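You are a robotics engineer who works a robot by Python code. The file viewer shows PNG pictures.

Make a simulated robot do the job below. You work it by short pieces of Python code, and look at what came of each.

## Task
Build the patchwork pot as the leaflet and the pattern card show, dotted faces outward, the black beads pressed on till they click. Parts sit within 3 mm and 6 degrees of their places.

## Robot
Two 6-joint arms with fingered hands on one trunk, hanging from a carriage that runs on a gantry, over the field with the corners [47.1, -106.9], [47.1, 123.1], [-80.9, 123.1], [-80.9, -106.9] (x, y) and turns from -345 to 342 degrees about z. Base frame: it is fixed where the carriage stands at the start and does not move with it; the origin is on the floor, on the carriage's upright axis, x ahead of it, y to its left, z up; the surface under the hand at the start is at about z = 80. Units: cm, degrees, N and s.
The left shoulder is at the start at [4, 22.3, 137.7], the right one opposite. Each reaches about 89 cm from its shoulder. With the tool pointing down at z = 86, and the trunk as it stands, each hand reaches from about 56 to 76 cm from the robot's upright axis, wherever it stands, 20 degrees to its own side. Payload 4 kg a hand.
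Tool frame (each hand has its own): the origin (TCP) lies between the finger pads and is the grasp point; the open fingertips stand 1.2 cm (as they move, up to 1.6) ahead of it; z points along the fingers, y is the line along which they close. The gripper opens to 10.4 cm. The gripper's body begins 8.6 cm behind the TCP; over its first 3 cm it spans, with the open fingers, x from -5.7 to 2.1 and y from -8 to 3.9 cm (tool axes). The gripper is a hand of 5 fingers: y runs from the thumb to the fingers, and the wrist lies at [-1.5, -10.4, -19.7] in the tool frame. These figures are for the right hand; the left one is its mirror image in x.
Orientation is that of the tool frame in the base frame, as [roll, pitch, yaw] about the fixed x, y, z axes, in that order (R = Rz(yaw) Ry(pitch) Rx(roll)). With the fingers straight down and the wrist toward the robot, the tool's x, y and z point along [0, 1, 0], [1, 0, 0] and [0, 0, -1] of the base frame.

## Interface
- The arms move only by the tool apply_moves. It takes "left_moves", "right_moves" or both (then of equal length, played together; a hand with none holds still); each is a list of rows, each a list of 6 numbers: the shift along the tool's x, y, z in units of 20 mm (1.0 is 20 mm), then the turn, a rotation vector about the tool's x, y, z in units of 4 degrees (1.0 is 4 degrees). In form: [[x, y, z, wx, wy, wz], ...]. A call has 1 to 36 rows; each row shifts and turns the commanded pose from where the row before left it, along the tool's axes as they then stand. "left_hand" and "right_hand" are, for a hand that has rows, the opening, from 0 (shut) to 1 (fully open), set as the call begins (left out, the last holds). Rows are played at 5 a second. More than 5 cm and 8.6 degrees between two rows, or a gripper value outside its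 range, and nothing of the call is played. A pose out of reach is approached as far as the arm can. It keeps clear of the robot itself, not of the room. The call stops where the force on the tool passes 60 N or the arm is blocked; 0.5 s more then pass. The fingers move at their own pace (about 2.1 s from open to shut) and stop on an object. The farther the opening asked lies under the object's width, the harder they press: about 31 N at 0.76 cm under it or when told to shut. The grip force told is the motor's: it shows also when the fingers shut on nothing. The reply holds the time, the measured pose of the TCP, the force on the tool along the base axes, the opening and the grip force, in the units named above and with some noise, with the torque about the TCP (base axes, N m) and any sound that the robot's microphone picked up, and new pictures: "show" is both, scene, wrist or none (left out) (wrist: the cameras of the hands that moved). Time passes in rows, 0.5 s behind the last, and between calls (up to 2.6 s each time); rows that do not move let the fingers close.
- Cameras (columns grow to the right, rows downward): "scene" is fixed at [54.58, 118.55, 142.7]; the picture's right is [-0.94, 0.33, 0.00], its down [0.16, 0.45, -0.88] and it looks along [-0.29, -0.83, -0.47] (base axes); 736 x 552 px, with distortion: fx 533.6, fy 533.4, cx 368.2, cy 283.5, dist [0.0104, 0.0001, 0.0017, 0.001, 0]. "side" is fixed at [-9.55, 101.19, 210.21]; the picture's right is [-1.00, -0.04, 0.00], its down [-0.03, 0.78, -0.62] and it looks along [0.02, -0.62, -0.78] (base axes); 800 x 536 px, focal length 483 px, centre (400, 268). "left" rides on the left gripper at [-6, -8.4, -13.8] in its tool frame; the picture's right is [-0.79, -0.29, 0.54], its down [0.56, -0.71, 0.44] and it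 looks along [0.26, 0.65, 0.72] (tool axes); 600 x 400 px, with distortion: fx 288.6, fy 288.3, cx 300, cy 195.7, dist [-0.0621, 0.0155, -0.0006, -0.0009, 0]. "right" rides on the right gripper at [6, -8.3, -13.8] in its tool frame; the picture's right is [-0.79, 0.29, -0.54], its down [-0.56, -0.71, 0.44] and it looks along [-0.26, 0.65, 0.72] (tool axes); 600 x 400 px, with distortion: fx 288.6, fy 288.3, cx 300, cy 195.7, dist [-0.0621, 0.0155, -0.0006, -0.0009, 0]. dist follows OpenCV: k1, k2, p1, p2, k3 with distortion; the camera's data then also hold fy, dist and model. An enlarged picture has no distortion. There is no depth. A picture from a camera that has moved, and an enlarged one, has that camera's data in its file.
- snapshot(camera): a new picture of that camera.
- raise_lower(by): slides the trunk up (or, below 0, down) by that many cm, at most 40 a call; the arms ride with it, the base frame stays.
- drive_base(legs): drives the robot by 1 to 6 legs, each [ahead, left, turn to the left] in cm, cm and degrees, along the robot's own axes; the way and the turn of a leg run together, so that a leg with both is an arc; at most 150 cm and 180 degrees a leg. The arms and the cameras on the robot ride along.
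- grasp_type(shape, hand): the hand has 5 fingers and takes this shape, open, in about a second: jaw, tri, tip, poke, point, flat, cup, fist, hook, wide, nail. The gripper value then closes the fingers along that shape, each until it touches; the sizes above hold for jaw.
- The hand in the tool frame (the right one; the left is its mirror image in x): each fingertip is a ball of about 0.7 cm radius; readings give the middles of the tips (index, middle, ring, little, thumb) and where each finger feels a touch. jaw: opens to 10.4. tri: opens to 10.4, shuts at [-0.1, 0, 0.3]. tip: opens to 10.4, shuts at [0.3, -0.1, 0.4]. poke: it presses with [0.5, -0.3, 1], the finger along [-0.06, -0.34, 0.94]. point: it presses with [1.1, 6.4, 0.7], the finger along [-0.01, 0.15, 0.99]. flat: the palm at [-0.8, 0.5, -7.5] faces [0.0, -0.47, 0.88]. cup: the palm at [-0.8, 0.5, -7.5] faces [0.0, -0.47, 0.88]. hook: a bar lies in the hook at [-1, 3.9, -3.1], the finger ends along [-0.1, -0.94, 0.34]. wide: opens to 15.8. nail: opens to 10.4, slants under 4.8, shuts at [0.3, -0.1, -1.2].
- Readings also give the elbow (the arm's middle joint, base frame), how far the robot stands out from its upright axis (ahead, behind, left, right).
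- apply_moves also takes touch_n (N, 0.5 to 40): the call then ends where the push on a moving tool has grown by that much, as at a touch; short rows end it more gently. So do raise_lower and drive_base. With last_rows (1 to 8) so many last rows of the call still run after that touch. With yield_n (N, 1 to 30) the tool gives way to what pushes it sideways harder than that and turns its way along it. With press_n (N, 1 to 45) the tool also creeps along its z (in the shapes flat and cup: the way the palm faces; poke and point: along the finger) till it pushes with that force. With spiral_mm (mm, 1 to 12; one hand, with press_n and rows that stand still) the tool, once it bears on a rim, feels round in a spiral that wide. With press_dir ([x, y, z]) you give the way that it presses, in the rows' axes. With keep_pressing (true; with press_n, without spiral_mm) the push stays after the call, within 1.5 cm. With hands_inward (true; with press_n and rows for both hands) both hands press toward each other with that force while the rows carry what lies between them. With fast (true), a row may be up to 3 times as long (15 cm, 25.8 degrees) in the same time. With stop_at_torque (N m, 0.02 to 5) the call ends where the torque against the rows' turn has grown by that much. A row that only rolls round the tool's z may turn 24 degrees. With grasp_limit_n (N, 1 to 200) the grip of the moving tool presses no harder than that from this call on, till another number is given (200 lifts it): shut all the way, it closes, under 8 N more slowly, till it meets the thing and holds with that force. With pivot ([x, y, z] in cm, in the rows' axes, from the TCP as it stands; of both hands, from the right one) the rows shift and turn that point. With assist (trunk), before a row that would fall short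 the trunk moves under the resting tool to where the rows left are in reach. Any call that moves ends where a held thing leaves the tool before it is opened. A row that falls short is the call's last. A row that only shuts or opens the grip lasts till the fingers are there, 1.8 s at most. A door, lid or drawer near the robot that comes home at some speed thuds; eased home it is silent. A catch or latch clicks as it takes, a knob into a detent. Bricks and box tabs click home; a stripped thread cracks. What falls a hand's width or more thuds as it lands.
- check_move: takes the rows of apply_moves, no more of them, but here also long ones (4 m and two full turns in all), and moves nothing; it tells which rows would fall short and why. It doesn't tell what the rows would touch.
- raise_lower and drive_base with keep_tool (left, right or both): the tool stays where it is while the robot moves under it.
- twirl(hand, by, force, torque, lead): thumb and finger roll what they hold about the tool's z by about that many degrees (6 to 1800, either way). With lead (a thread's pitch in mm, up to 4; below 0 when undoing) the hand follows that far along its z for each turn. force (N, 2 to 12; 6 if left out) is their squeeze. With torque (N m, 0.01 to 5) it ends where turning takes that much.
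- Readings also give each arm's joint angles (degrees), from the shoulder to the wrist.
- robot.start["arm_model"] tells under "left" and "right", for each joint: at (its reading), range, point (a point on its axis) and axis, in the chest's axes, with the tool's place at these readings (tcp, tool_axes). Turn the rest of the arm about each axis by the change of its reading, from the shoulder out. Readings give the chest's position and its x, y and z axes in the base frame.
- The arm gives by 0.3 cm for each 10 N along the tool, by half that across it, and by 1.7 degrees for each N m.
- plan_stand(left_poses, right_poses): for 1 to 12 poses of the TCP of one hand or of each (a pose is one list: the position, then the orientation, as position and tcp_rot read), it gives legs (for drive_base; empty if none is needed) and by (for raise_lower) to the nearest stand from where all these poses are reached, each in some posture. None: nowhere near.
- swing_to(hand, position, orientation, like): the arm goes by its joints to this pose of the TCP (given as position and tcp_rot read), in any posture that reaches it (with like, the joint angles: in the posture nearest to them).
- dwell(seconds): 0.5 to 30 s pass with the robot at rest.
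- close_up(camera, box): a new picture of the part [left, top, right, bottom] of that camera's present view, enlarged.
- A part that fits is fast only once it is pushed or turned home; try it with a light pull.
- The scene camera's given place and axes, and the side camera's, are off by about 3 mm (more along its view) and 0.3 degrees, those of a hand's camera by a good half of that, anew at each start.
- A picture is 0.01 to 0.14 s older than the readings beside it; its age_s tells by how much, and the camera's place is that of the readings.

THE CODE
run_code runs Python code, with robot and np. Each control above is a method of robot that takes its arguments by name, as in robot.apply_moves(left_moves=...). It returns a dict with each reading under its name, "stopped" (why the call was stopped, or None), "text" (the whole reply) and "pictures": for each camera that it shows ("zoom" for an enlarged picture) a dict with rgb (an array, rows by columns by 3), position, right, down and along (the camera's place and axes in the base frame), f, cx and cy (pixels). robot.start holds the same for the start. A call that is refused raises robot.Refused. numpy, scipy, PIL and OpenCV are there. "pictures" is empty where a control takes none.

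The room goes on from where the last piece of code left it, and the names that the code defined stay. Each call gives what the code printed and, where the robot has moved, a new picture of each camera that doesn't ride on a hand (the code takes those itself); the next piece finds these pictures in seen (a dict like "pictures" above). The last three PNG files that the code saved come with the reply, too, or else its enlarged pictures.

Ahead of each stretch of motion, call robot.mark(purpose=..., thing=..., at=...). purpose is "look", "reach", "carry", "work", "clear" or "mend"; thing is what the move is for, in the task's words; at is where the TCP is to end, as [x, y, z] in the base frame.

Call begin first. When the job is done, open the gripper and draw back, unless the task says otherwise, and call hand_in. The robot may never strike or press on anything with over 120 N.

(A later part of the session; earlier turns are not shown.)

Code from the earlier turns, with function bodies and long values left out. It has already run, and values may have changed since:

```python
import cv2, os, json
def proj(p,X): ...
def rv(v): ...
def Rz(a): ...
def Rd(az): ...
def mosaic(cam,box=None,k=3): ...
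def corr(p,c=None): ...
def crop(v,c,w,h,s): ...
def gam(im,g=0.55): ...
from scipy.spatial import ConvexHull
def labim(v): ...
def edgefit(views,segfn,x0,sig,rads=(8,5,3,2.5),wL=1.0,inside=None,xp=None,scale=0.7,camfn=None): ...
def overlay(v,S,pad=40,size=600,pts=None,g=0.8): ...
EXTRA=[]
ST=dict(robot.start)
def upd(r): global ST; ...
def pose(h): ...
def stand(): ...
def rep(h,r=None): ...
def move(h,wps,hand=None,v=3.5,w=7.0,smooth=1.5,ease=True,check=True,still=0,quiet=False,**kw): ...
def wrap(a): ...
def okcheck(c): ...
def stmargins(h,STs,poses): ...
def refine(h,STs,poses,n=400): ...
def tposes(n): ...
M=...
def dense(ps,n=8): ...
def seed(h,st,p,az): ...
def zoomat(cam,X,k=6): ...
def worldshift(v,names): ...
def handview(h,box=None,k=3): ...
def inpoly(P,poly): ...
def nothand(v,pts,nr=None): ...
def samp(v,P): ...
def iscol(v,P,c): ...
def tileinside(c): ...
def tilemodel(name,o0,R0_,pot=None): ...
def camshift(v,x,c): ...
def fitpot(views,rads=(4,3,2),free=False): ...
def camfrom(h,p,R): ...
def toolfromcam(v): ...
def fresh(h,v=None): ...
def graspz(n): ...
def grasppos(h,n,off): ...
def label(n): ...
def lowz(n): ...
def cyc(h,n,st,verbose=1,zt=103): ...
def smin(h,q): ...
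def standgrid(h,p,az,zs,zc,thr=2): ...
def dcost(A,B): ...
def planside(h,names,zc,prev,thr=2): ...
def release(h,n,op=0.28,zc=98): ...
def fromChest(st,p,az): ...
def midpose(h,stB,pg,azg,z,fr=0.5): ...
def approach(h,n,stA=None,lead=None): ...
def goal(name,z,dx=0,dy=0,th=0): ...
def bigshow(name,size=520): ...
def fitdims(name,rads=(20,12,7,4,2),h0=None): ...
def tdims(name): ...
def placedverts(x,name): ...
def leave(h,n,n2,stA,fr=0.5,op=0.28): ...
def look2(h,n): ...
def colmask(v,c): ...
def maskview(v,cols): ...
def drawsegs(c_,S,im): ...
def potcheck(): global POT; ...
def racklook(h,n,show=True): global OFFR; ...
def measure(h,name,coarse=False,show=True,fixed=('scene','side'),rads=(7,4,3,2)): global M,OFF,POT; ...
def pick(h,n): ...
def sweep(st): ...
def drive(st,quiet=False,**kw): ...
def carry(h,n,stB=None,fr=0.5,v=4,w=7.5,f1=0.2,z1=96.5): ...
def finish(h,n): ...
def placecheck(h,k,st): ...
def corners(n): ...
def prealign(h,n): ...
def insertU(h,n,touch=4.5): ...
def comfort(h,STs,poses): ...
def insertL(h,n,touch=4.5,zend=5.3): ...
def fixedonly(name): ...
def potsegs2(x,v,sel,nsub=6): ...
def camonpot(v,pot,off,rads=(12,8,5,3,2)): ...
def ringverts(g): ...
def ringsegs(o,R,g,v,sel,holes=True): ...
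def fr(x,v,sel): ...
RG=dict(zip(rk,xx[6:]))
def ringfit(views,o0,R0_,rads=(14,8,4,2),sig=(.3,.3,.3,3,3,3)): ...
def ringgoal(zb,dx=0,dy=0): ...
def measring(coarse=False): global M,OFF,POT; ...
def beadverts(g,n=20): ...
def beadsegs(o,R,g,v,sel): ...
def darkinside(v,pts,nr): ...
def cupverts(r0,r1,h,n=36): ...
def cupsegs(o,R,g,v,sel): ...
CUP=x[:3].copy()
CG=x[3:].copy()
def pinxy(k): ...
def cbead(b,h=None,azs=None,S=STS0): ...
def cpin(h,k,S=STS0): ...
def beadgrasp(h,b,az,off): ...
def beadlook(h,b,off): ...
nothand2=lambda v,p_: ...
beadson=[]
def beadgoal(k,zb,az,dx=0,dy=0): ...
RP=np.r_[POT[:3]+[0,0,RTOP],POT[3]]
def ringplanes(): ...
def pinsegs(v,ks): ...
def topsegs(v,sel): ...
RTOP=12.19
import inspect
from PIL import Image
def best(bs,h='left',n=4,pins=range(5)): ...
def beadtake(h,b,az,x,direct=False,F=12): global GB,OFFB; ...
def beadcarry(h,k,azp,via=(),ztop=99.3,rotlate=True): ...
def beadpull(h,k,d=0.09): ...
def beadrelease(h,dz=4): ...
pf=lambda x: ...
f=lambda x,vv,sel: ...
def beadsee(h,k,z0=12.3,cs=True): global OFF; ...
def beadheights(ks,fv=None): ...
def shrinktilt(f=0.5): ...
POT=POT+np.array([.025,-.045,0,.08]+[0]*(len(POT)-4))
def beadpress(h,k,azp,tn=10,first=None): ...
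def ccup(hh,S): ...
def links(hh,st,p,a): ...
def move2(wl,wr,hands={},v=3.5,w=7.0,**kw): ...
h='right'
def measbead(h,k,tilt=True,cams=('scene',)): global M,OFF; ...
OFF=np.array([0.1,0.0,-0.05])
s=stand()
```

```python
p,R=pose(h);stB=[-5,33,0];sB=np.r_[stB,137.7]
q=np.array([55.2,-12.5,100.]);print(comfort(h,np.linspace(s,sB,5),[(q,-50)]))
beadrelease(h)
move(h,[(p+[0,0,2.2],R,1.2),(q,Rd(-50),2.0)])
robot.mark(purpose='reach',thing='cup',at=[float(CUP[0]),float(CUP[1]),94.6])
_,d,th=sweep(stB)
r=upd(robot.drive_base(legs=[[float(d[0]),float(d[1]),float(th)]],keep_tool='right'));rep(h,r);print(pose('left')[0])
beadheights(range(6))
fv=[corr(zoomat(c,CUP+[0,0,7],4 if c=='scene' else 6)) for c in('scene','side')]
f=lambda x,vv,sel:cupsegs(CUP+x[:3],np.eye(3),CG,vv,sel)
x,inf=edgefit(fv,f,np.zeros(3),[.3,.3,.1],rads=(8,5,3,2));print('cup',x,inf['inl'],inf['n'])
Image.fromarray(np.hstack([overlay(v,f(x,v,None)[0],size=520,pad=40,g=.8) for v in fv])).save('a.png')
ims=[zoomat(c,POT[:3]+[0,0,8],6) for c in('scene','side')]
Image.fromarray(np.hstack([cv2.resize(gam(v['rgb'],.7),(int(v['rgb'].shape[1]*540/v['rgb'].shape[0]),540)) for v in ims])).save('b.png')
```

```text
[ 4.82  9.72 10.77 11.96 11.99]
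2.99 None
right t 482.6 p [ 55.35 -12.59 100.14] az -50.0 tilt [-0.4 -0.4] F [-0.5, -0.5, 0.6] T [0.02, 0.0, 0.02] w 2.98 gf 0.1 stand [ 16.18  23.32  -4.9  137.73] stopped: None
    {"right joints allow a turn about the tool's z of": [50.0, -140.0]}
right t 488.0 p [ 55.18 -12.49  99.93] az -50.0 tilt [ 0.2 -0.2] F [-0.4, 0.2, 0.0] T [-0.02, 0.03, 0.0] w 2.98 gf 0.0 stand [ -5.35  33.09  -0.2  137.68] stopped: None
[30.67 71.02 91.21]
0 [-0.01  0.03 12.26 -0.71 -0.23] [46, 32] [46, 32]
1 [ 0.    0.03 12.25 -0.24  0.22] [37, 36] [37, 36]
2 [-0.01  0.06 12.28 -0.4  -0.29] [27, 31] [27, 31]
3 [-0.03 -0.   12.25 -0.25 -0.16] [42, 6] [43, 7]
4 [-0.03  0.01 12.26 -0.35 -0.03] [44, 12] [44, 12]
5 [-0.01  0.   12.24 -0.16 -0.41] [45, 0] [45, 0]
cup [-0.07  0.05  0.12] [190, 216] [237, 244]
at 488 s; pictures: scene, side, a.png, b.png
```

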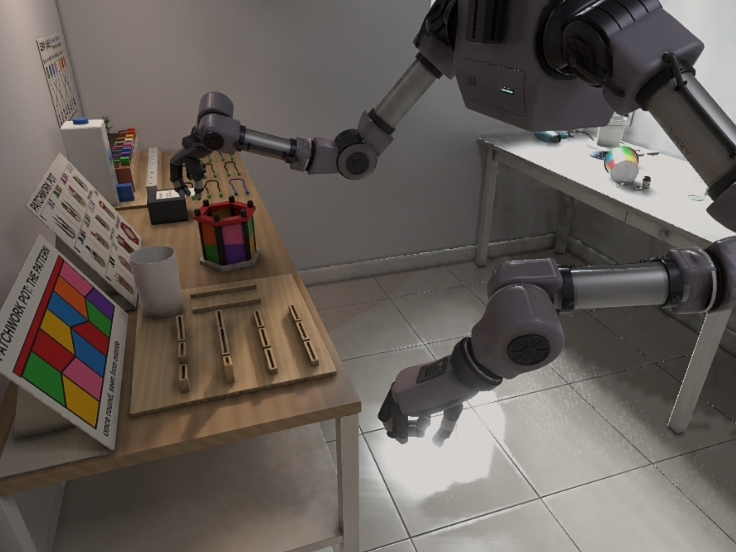

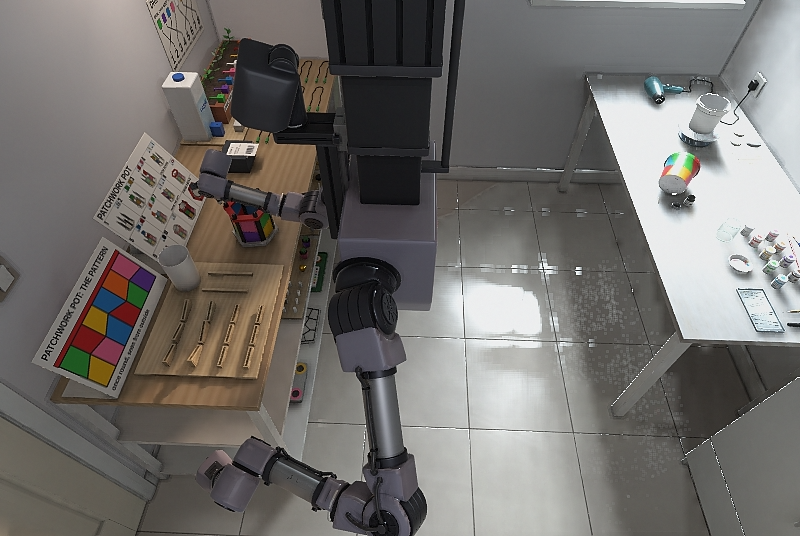

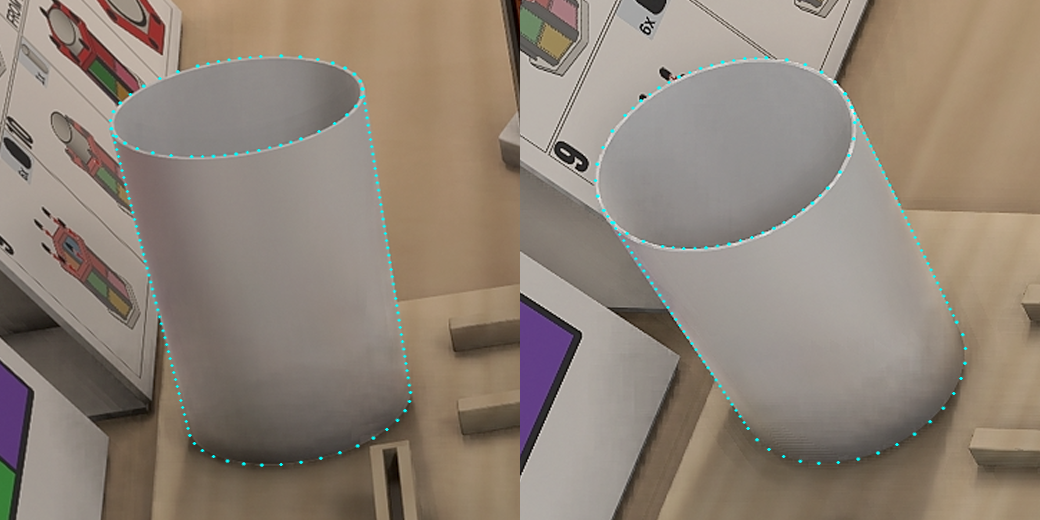

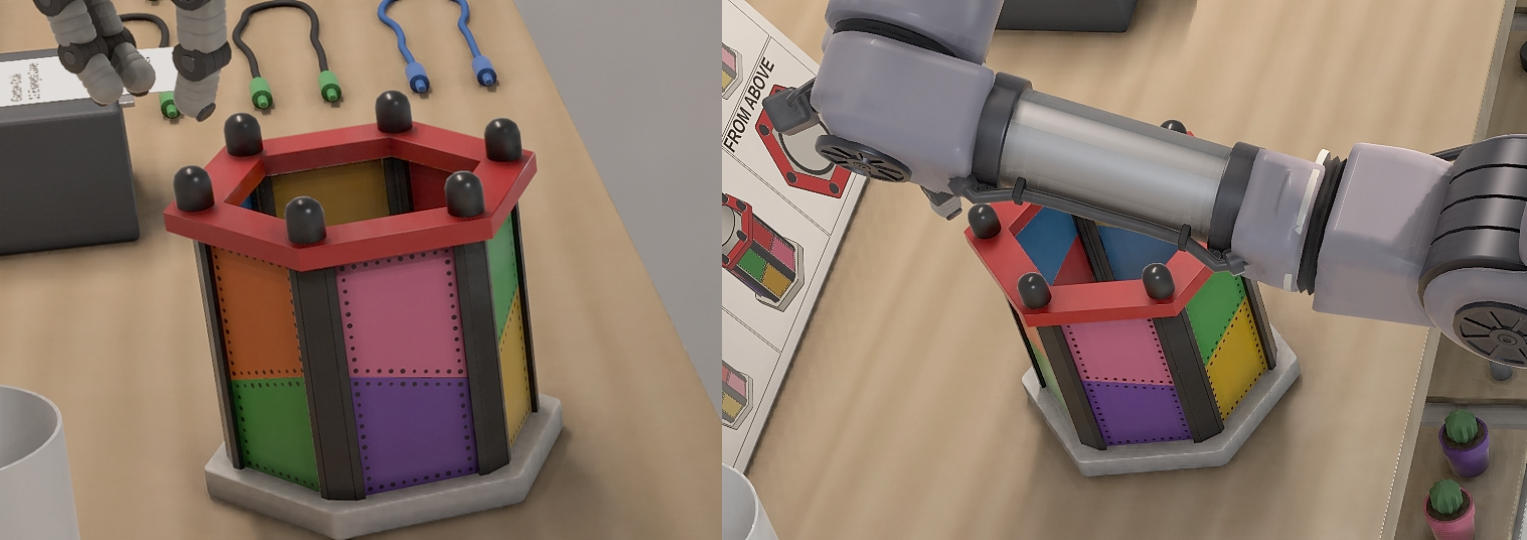

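```python
CUP=CUP+[-.05,.04,0];RIM=CUP[2]+CG[2];az=-10;Rg=Rd(az)
pg=np.r_[CUP[:2]+OFF[:2]*.5,RIM-0.35]
move(h,[(np.r_[pg[:2]+[-.5,-1.5],100],Rd(-13)),(pg+[0,0,3.8],Rg,1.5),(pg+[0,0,2.6],Rg,1.0)],hand=1.0)
print(ST['right_fingertips'])
hv=mosaic(h,[100,130,460,400],2);p,R=fresh(h,hv);hv=corr(hv);labim(hv)
print('fresh',p)
f=lambda x,vv,sel:cupsegs(CUP+x[:3],np.eye(3),CG,vv,sel)
Image.fromarray(drawsegs(hv,f(np.r_[OFF[:2]*.5,0],hv,None)[0],gam(hv['rgb'],.9))).save('a.png')
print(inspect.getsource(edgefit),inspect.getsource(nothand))
```

```text
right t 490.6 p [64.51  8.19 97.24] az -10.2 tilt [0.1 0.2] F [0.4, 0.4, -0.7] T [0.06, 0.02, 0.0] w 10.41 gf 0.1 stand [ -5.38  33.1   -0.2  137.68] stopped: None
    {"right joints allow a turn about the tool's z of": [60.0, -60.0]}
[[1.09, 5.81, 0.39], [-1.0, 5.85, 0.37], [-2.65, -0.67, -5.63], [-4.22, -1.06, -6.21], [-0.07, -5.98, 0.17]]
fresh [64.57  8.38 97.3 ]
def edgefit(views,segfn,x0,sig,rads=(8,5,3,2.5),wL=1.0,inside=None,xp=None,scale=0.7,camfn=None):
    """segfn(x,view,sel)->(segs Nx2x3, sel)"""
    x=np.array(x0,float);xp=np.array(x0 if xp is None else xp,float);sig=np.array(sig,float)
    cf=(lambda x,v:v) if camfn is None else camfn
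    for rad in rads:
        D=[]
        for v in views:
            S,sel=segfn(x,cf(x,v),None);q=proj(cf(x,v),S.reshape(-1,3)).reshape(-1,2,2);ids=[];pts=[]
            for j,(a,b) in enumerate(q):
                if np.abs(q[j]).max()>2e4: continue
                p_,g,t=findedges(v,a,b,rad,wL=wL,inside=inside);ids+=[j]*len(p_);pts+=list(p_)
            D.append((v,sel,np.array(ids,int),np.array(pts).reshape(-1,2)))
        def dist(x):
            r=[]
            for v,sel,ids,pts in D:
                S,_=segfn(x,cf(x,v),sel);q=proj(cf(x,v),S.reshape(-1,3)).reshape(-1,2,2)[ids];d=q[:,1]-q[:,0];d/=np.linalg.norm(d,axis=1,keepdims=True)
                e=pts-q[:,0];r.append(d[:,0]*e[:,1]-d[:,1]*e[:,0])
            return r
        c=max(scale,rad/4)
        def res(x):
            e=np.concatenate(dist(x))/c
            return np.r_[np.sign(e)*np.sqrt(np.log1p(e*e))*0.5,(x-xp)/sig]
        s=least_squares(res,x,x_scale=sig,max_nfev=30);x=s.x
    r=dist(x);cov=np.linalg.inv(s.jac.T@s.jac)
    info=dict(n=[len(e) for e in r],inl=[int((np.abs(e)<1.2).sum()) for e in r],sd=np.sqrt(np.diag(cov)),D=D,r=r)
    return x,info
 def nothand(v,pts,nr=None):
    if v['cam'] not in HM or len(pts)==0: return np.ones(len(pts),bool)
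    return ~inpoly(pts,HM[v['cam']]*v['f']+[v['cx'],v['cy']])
at 491 s; pictures: scene, side, a.png
```

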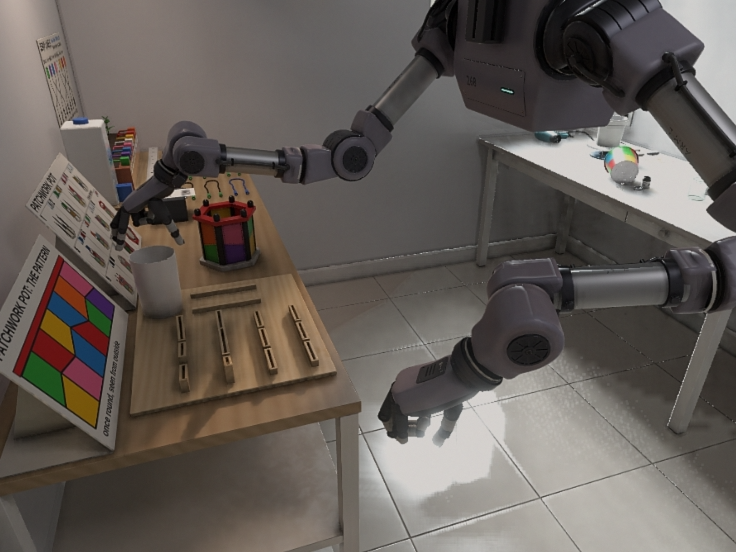

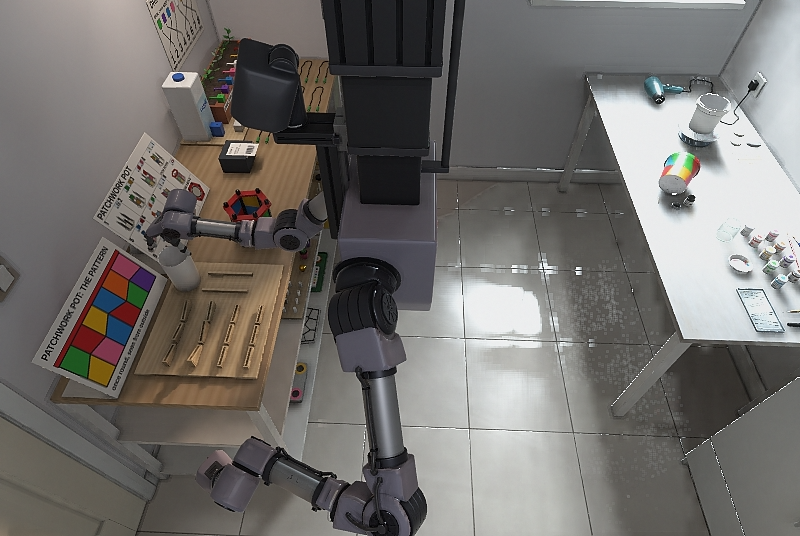

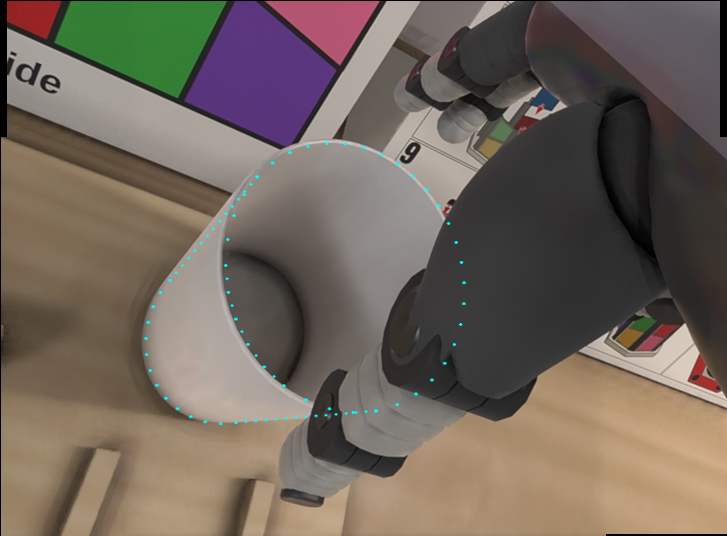

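```python
poly=np.array([[440,195],[415,255],[385,290],[372,340],[335,360],[308,385],[295,420],[270,450],[275,536],[727,536],[727,0],[520,0],[520,110],[470,160]],float)
HMC=(poly-[hv['cx'],hv['cy']])/hv['f']
def nothandc(v,pts,nr=None):
    if v['cam']!='right' or len(pts)==0:return np.ones(len(pts),bool)
    return ~inpoly(pts,HMC*v['f']+[v['cx'],v['cy']])
hv3=mosaic(h,[140,160,400,380],3);p,R=fresh(h,hv3);hv3=corr(hv3);labim(hv3)
# joint fit: cup size from the fixed cameras + hand camera with its own shift
def f2(x,vv,sel):
    o=CUP+np.r_[x[:2],0]+(x[5:8] if vv['cam']=='right' else 0)
    return cupsegs(o,np.eye(3),CG+x[2:5],vv,sel)
x,inf=edgefit([hv3]+fv,f2,np.zeros(8),[.2,.2,.1,.1,.2,.3,.3,.15],rads=(12,8,5,3,2),inside=nothandc);print(x,inf['inl'],inf['n'],inf['sd'])
print('rim centre in tool',R.T@(CUP+np.r_[x[:2],0]+x[5:8]+[0,0,CG[2]+x[4]]-p))
Image.fromarray(drawsegs(hv3,f2(x,hv3,None)[0],gam(hv3['rgb'],.9))).save('a.png')
Image.fromarray(np.hstack([overlay(v,f2(x,v,None)[0],size=620,pad=20,g=.8) for v in fv])).save('b.png')
```

```text
[ 0.05 -0.1   0.01 -0.01  0.    0.06  0.4   0.16] [234, 161, 209] [268, 225, 243] [0.01 0.01 0.01 0.01 0.01 0.01 0.02 0.03]
rim centre in tool [0.02 0.08 2.23]
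at 491 s; pictures: a.png, b.png
```

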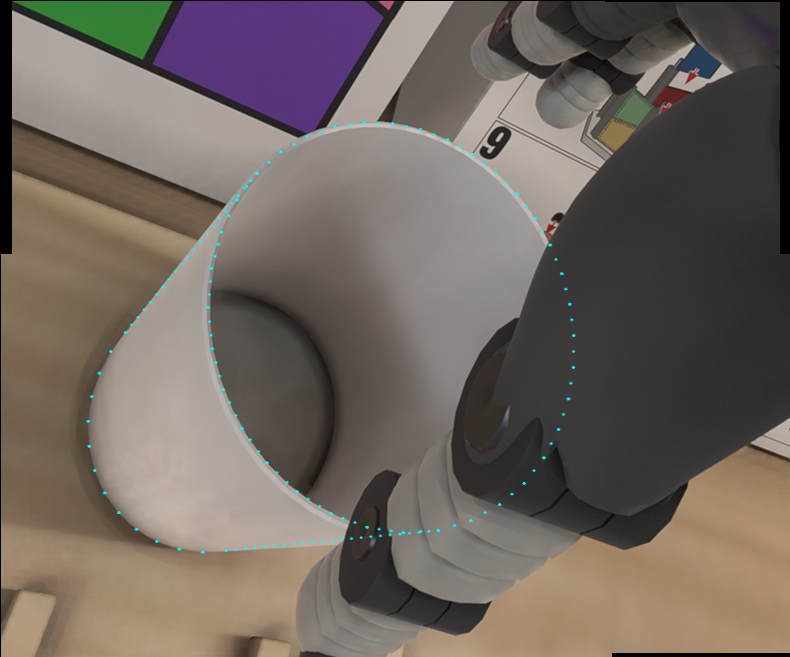

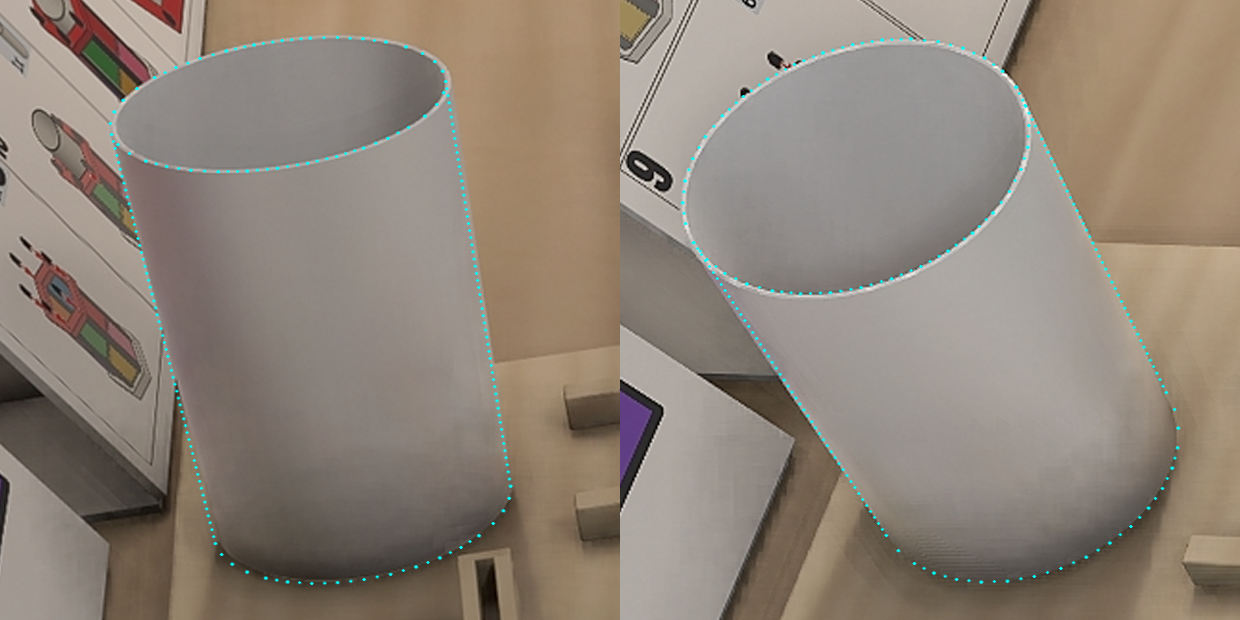

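```python
pgc=p+R@[0.06,0.07,0]-[0,0,2.62]
r=move(h,[(pgc+[0,0,1.0],Rg,.9),(pgc,Rg,.5)],smooth=1.0)
r=upd(robot.apply_moves(right_moves=[[0.]*6]*4,right_hand=0.0,grasp_limit_n=12));rep(h,r);print(r[h+'_fingertips'])
ims=[]
for c in('scene','side'):
    v=corr(zoomat(c,CUP+[0,0,13],6));cen=CUP+[0,0,13];w=v['f']*17/np.linalg.norm(v['position']-cen);ims.append(cv2.resize(gam(crop(v,proj(v,cen)[0],w,w,600/w)['rgb'],.7),(600,600)))
Image.fromarray(np.hstack(ims)).save('a.png')
hv3=mosaic(h,[140,160,400,380],3);Image.fromarray(gam(hv3['rgb'],.9)).save('b.png')
```

```text
right t 492.1 p [64.7   8.26 94.52] az -9.7 tilt [ 0.3 -0.4] F [-0.4, 0.2, -0.1] T [0.02, 0.01, 0.01] w 10.41 gf 0.0 stand [ -5.37  33.09  -0.2  137.68] stopped: None
    {"right joints allow a turn about the tool's z of": [60.0, -60.0]}
right t 494.0 p [64.69  8.28 94.51] az -9.7 tilt [ 0.2 -0.4] F [-0.3, 0.3, 0.7] T [0.01, 0.01, 0.01] w 8.55 gf 12.1 stand [ -5.38  33.1   -0.2  137.68] stopped: None
    {'left_mean force': [-0.21, -0.12, -0.04], 'right_mean force': [0.24, 0.16, 0.04], 'right_touch': [[0.94, 4.41, 0.24], [-0.84, 4.59, 0.43], None, None, [0.14, -4.53, 0.14]], "right joints allow a turn about the tool's z of": [60.0, -60.0]}
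[[1.03, 4.8, 0.36], [-1.03, 4.85, 0.4], [-2.7, -0.64, -6.28], [-4.2, -1.03, -6.75], [-0.05, -5.02, 0.24]]
at 494 s; pictures: scene, side, a.png, b.png
```

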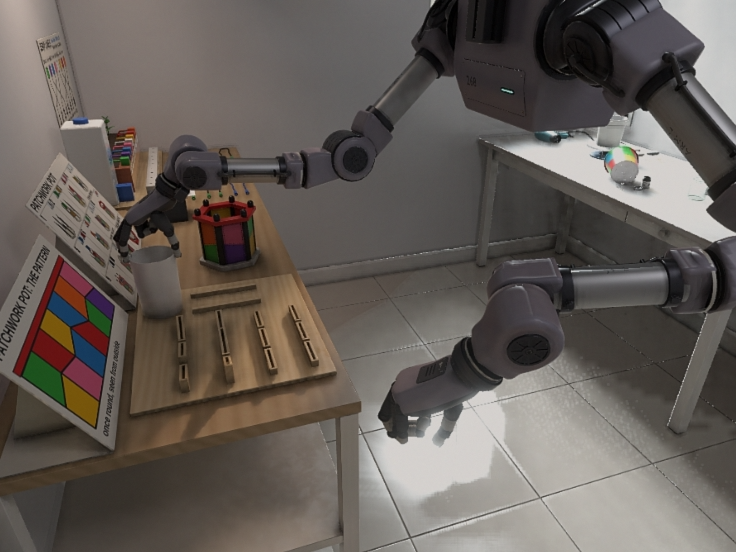

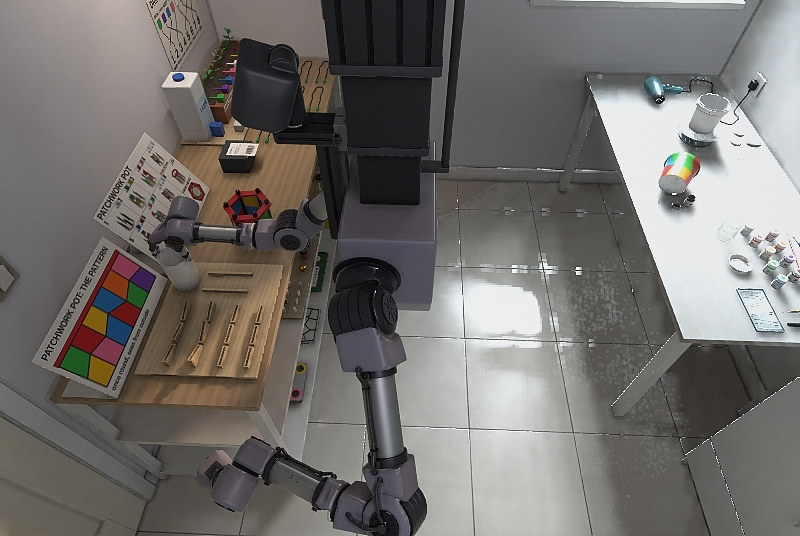

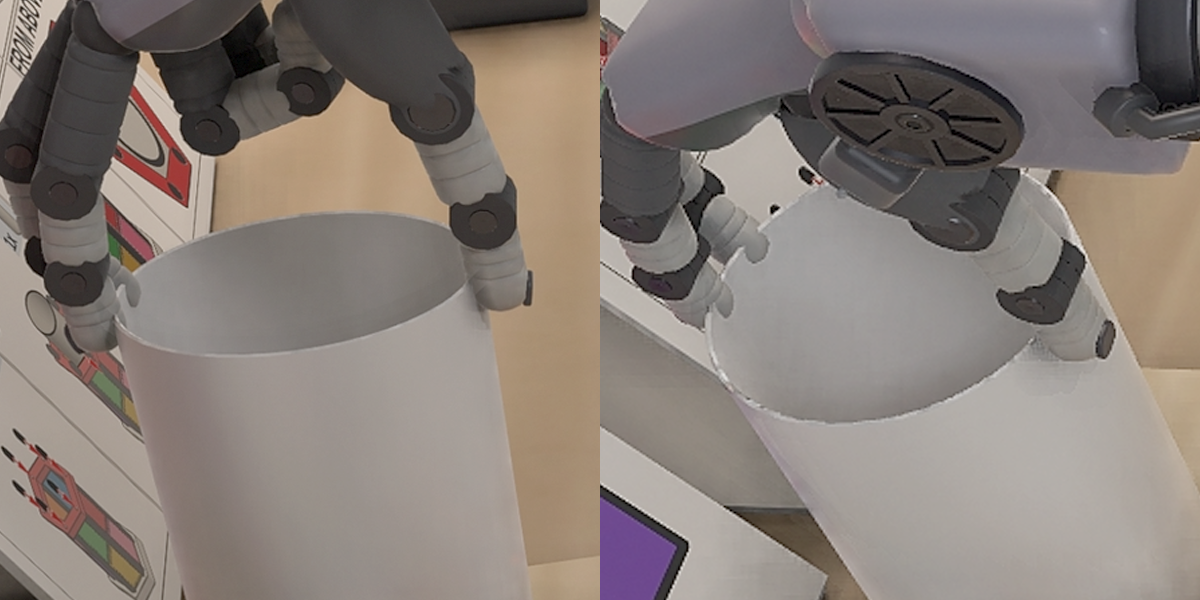

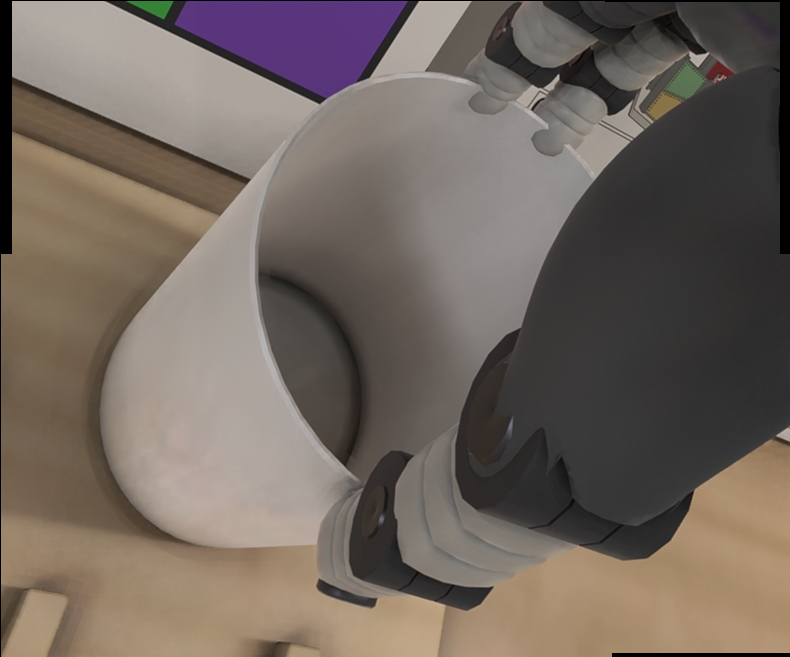

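```python
p,R=pose(h);azp=-21.5
GC=dict(o=np.array([0.03,-0.03,CG[2]-0.4]),R=np.diag([-1.,1,-1]))
OFF=np.array([0.05,0.15,0.05])
def cupgoal(zb,dx=0,dy=0):
    ax=GC['R'][:,2];R=Rd(azp);a=R@ax;w=np.cross(a,[0,0,1.]);R=rv(w)@R
    return np.r_[POT[:2]+[dx,dy],POT[2]+zb]-R@GC['o']+OFF,R
robot.mark(purpose='carry',thing='cup',at=[float(a) for a in cupgoal(0)[0]])
r=move(h,[(p+[0,0,1.8],R,.8)],smooth=1.0,still=2)
t=r.get('right_touch');ok=t is not None and all(t[i] is not None and t[i][2]<0.8 for i in(0,1,4)) and r['right_grip_width']>8.3
print(ok)
if ok:
    pg,Rg=cupgoal(14.6)
    r=move(h,[(p+[-1,-1,8],R,2.5),(np.r_[58.5,-0.5,pg[2]+.9],Rd(-14),2.8),(pg+[0,0,1.8],Rg,2.5),(pg,Rg,.8)])
    hv=mosaic(h,[100,130,460,400],2);Image.fromarray(gam(hv['rgb'],.8)).save('b.png')
    ims=[zoomat(c,POT[:3]+[0,0,16],4 if c=='scene' else 6) for c in('scene','side')]
    Image.fromarray(np.hstack([cv2.resize(gam(v['rgb'],.7),(int(v['rgb'].shape[1]*540/v['rgb'].shape[0]),540)) for v in ims])).save('a.png')
```

```text
right t 495.3 p [64.82  8.17 96.32] az -9.7 tilt [ 0.2 -0.4] F [-1.0, 0.2, -0.1] T [0.01, -0.01, -0.01] w 8.55 gf 12.1 stand [ -5.38  33.09  -0.2  137.68] stopped: None
    {'left_mean force': [0.29, -0.07, 0.08], 'right_mean force': [-0.39, 0.34, -0.41], 'right_touch': [[0.87, 4.43, 0.24], [-0.9, 4.48, 0.39], None, None, [0.08, -4.46, 0.12]], "right joints allow a turn about the tool's z of": [60.0, -60.0]}
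True
right t 499.5 p [ 47.33 -15.52 109.56] az -21.4 tilt [-0.2  0. ] F [-0.5, 0.1, -1.2] T [0.02, -0.01, -0.01] w 8.55 gf 12.2 stand [ -5.37  33.1   -0.2  137.68] stopped: None
    {'right_touch': [[0.91, 4.37, 0.22], [-0.92, 4.46, 0.39], None, None, [0.14, -4.45, 0.07]], "right joints allow a turn about the tool's z of": [70.0, -100.0]}
at 499 s; pictures: scene, side, b.png, a.png
```

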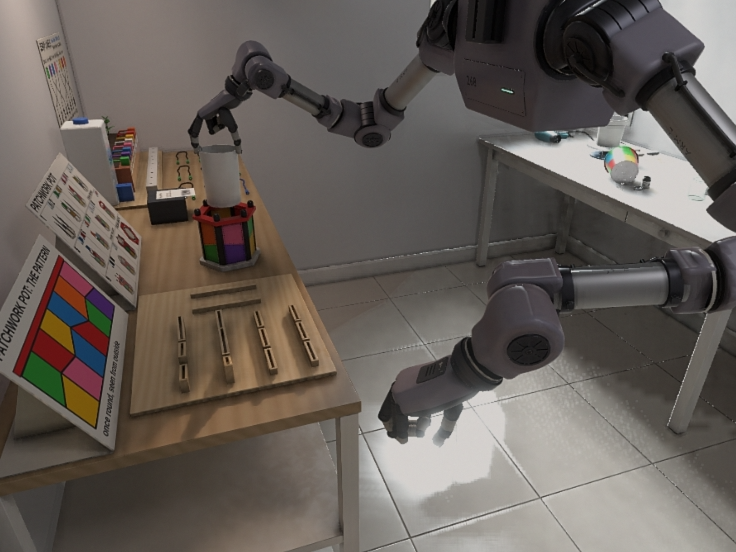

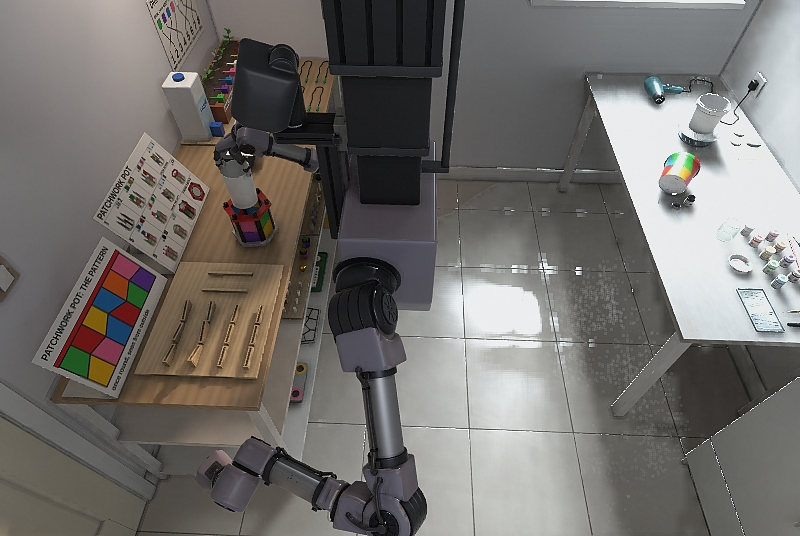

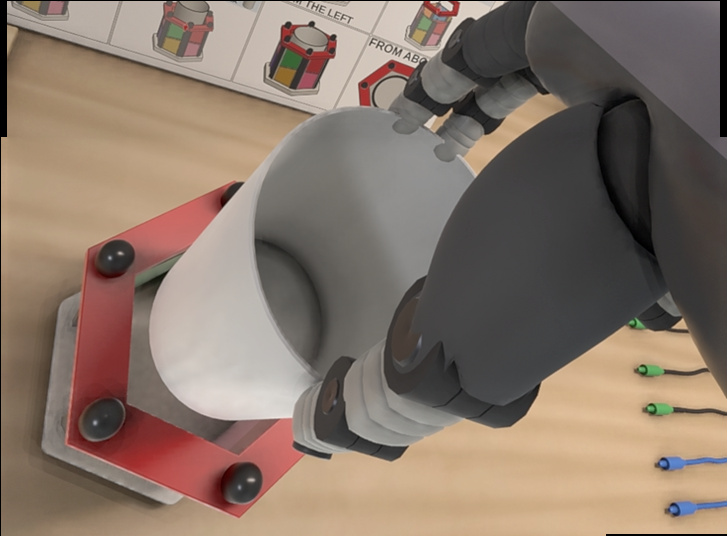

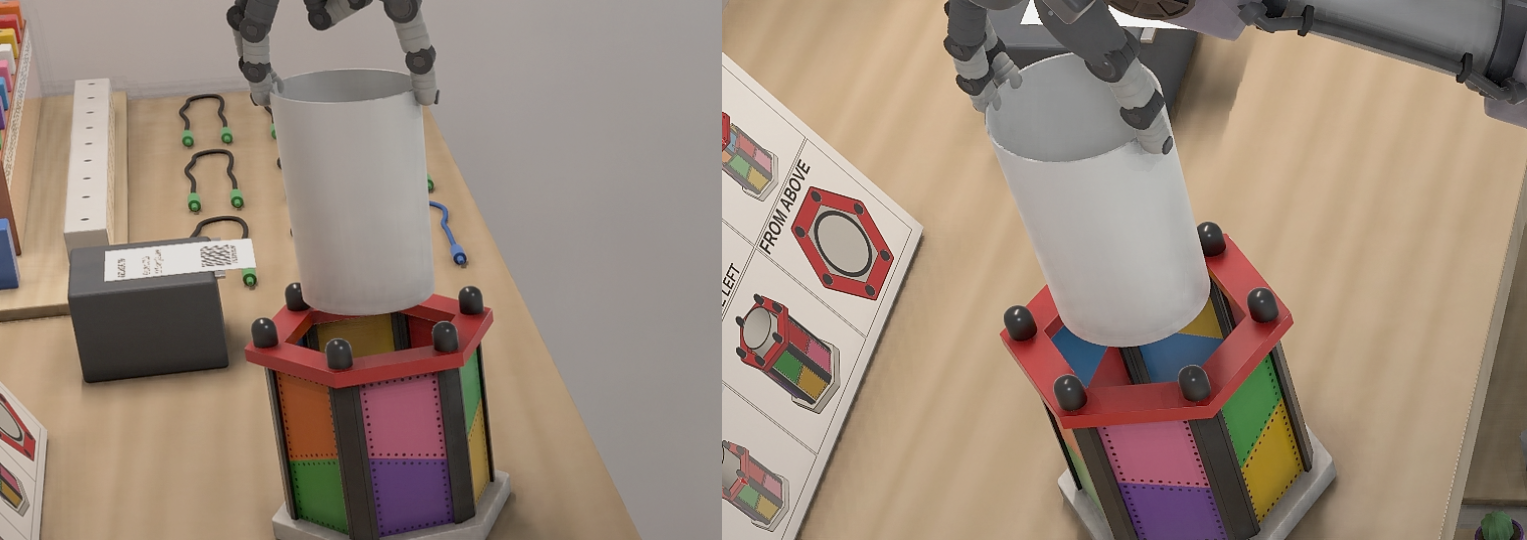

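```python
def meascup(o0=None,R0_=None,inpot=False,sig=(.3,.3,.2,1.5,1.5),update=True):
    global M
    p,R=fresh(h)
    if o0 is None:o0=p-OFF+R@GC['o'];R0_=R@GC['R']
    fv=[corr(zoomat(c,o0+[0,0,6 if not inpot else 11],5 if c=='scene' else 6)) for c in('scene','side')]
    def pf(x):
        Rn=rv(np.radians([x[3],x[4],0]))@R0_;top=o0+R0_@[0,0,CG[2]]+x[:3];return top-Rn@[0,0,CG[2]],Rn
    def f(x,vv,sel):return cupsegs(*pf(x),CG,vv,sel)
    def ins(v,pts,nr=None):
        if not inpot or len(pts)==0:return np.ones(len(pts),bool)
        a=np.arange(0,6.3,.2);X=np.vstack([np.c_[POT[0]+4.9*np.cos(a),POT[1]+4.9*np.sin(a),np.full(len(a),z)] for z in(POT[2]+RTOP+.3,120)])
        q=proj(v,X);return inpoly(pts,q[ConvexHull(q).vertices])
    x,inf=edgefit(fv,f,np.zeros(5),sig,rads=(10,6,4,2),inside=ins);o,Rc=pf(x)
    print('cup bottom rel pot',o-POT[:3],'top',o+Rc@[0,0,CG[2]]-POT[:3],'axis',np.degrees(Rc[:2,2]),inf['inl'],inf['n'],inf['sd'])
    if update:GC['o']=R.T@(o-p+OFF);GC['R']=R.T@Rc;print('in hand',GC['o'],np.degrees(GC['R'][:2,2]))
    M=dict(fv=fv,o=o,R=Rc)
    ims=[]
    for v in fv:
        cen=o+[0,0,6.5 if not inpot else 11];w=v['f']*19/np.linalg.norm(v['position']-cen);c_=crop(v,proj(v,cen)[0],w,w,680/w)
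        ims.append(drawsegs(c_,np.vstack([f(x,v,None)[0],ringsegs(RP[:3],Rz(RP[3]),RG,v,None,False)[0]]),cv2.resize(gam(c_['rgb'],.8),(680,680))))
    Image.fromarray(np.hstack(ims)).save('a.png')
meascup()
fvp=[corr(zoomat(c,POT[:3]+[0,0,7],5 if c=='scene' else 6)) for c in('scene','side')]
EXTRA[:]=ringplanes();px,inf=fitpot(fvp,rads=(5,3,2));print('pot moved',px[:4]-POT[:4],inf['inl'])
bh=beadheights([0,1,2,3],fvp)
```

```text
cup bottom rel pot [-0.14  0.4  14.71] top [-0.29  0.19 28.19] axis [-0.61 -0.91] [191, 158] [228, 220] [0.01 0.02 0.01 0.11 0.08]
in hand [ 0.18  0.02 13.  ] [-1.06  0.08]
pot moved [-0.01  0.01  0.   -0.02] [220, 143]
0 [-0.    0.02 12.26 -0.22 -0.03] [39, 35] [39, 35]
1 [ 0.01  0.02 12.25 -0.28  0.27] [31, 37] [31, 37]
2 [-0.    0.04 12.26 -0.39 -0.46] [23, 28] [23, 28]
3 [ 0.01  0.04 12.28 -0.54 -0.02] [37, 37] [37, 37]
at 499 s; pictures: a.png
```

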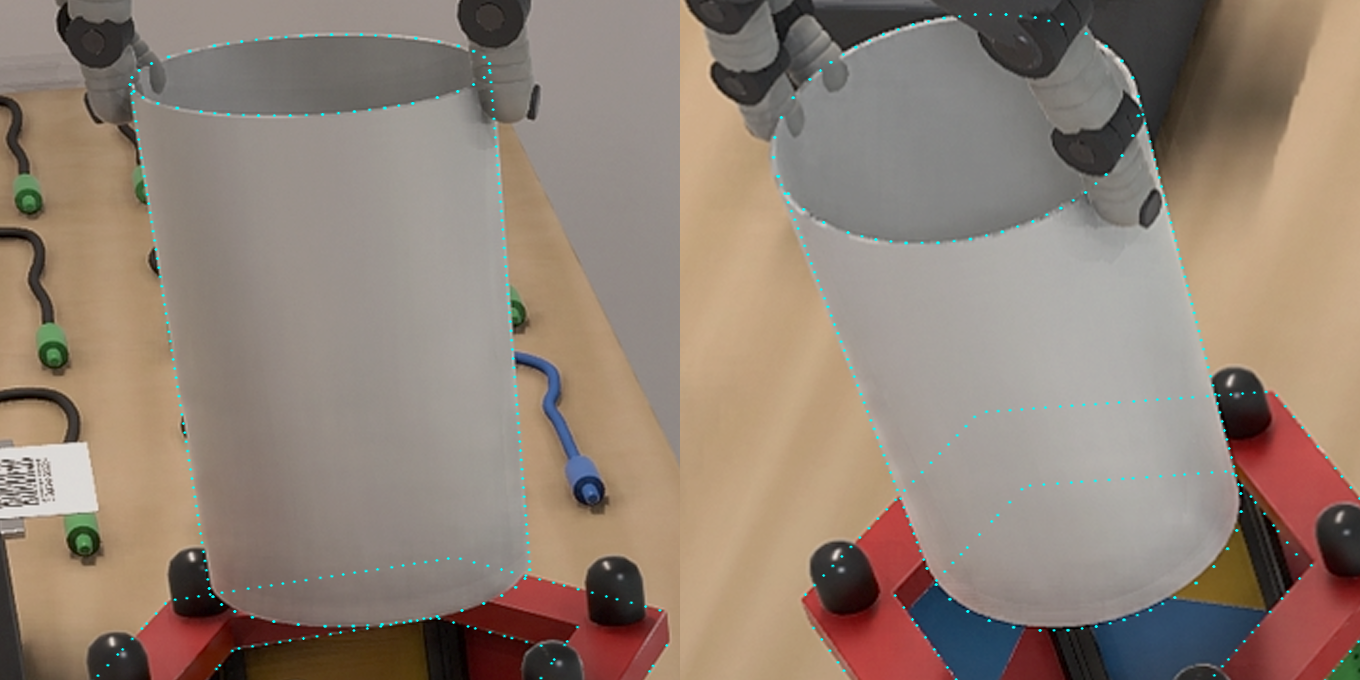

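```python
r=move(h,[(*cupgoal(13.4),0.35),(*cupgoal(1.6),0.5)],w=1.5,smooth=1.0,touch_n=3)
meascup(inpot=True,sig=(.3,.3,.2,.3,.3))
hv=mosaic(h,[100,130,460,400],2);Image.fromarray(gam(hv['rgb'],.8)).save('b.png')
```

```text
right t 505.6 p [ 47.45 -15.85  96.52] az -21.7 tilt [ 0.1 -0.7] F [0.4, -0.3, -0.3] T [0.0, 0.0, 0.0] w 8.55 gf 12.2 stand [ -5.37  33.09  -0.2  137.68] stopped: None
    {'right_touch': [[0.87, 4.39, 0.21], [-0.87, 4.5, 0.37], None, None, [0.1, -4.51, 0.09]], "right joints allow a turn about the tool's z of": [140.0, -110.0]}
cup bottom rel pot [-0.02  0.01  1.59] top [-0.03 -0.1  15.07] axis [-0.07 -0.46] [89, 85] [111, 109] [0.01 0.03 0.02 0.14 0.17]
in hand [ 0.15 -0.07 12.86] [-1.25  0.03]
at 506 s; pictures: scene, side, a.png, b.png
```

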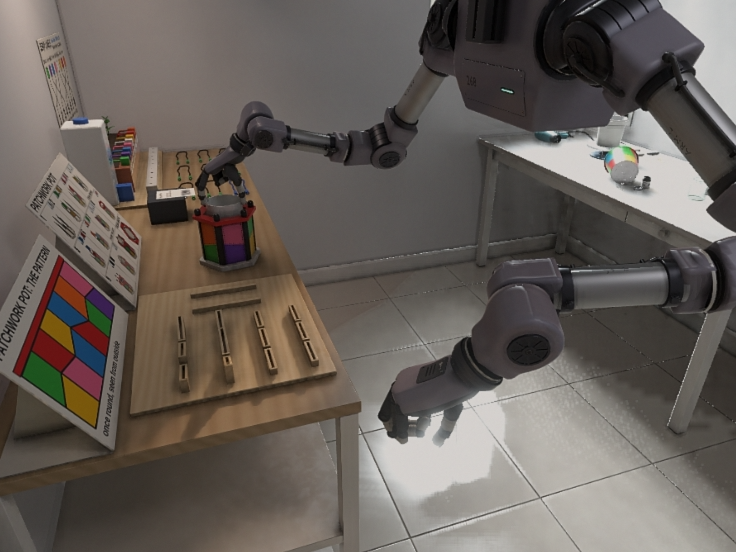

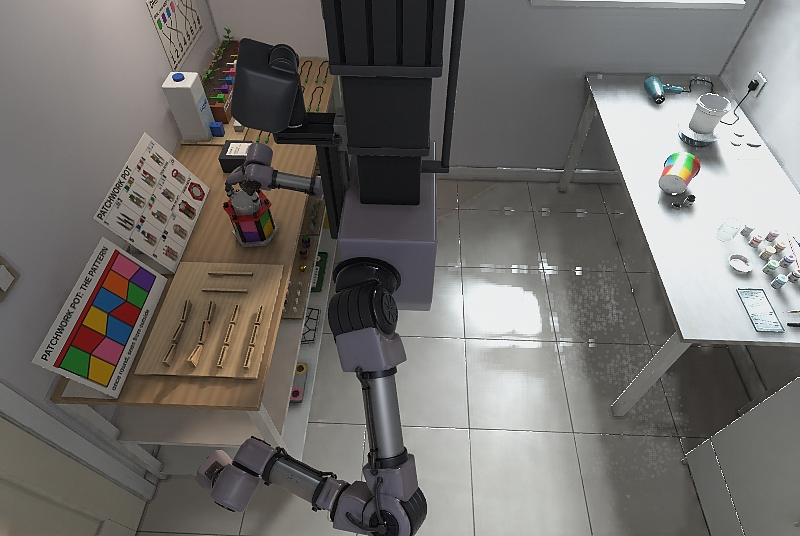

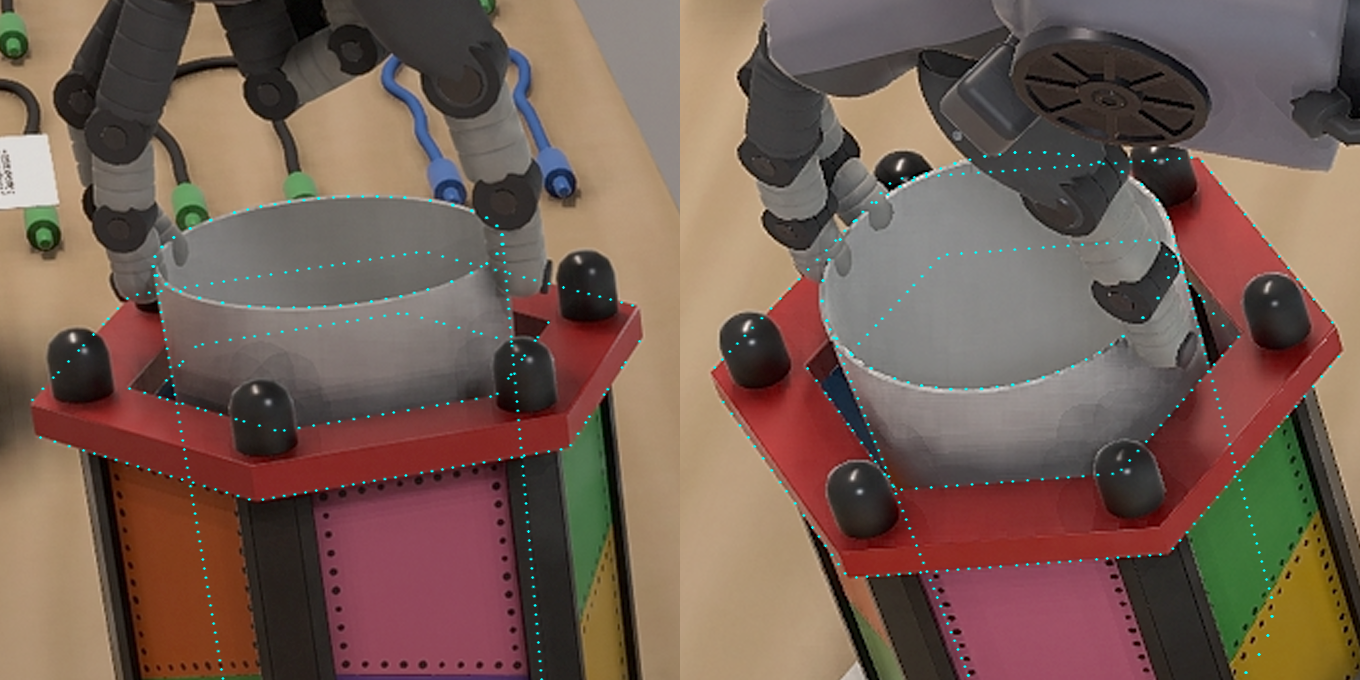

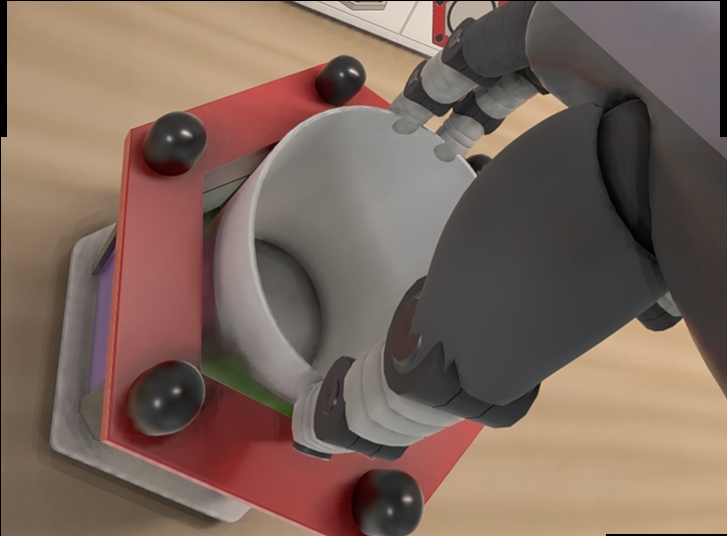

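```python
p,R=pose(h)
r=move(h,[(p-[0,0,1.0],R,0.35),(p-[0,0,1.85],R,0.12)],smooth=0.7,touch_n=2.5)
print(r['right_fingertips'])
meascup(inpot=True,sig=(.3,.3,.2,.3,.3))
```

```text
right t 508.1 p [ 47.46 -15.81  95.04] az -21.7 tilt [ 0.1 -0.7] F [0.0, -0.6, 1.3] T [-0.01, 0.0, -0.02] w 8.54 gf 12.2 stand [ -5.37  33.09  -0.2  137.68] stopped: stopped in row 10 (right hand): the force on the tool changed by as much as was asked; the commanded pose now lies on the row's line, as far along as the tool got
    {'right_touch': [[0.9, 4.4, 0.23], [-0.87, 4.56, 0.38], None, None, [0.15, -4.45, 0.14]], "right joints allow a turn about the tool's z of": [130.0, -110.0], 'stopped in row 10 (right hand)': "the force on the tool changed by as much as was asked; the commanded pose now lies on the row's line, as far along as the tool got"}
[[1.03, 4.8, 0.36], [-1.03, 4.85, 0.4], [-2.65, -0.35, -6.62], [-4.28, -0.65, -7.1], [-0.05, -5.02, 0.24]]
cup bottom rel pot [-0.01 -0.04  0.09] top [ 0.03 -0.12 13.58] axis [ 0.17 -0.35] [84, 71] [100, 102] [0.02 0.03 0.02 0.14 0.17]
in hand [ 0.25 -0.08 12.98] [-1.18  0.21]
at 508 s; pictures: scene, side, a.png
```

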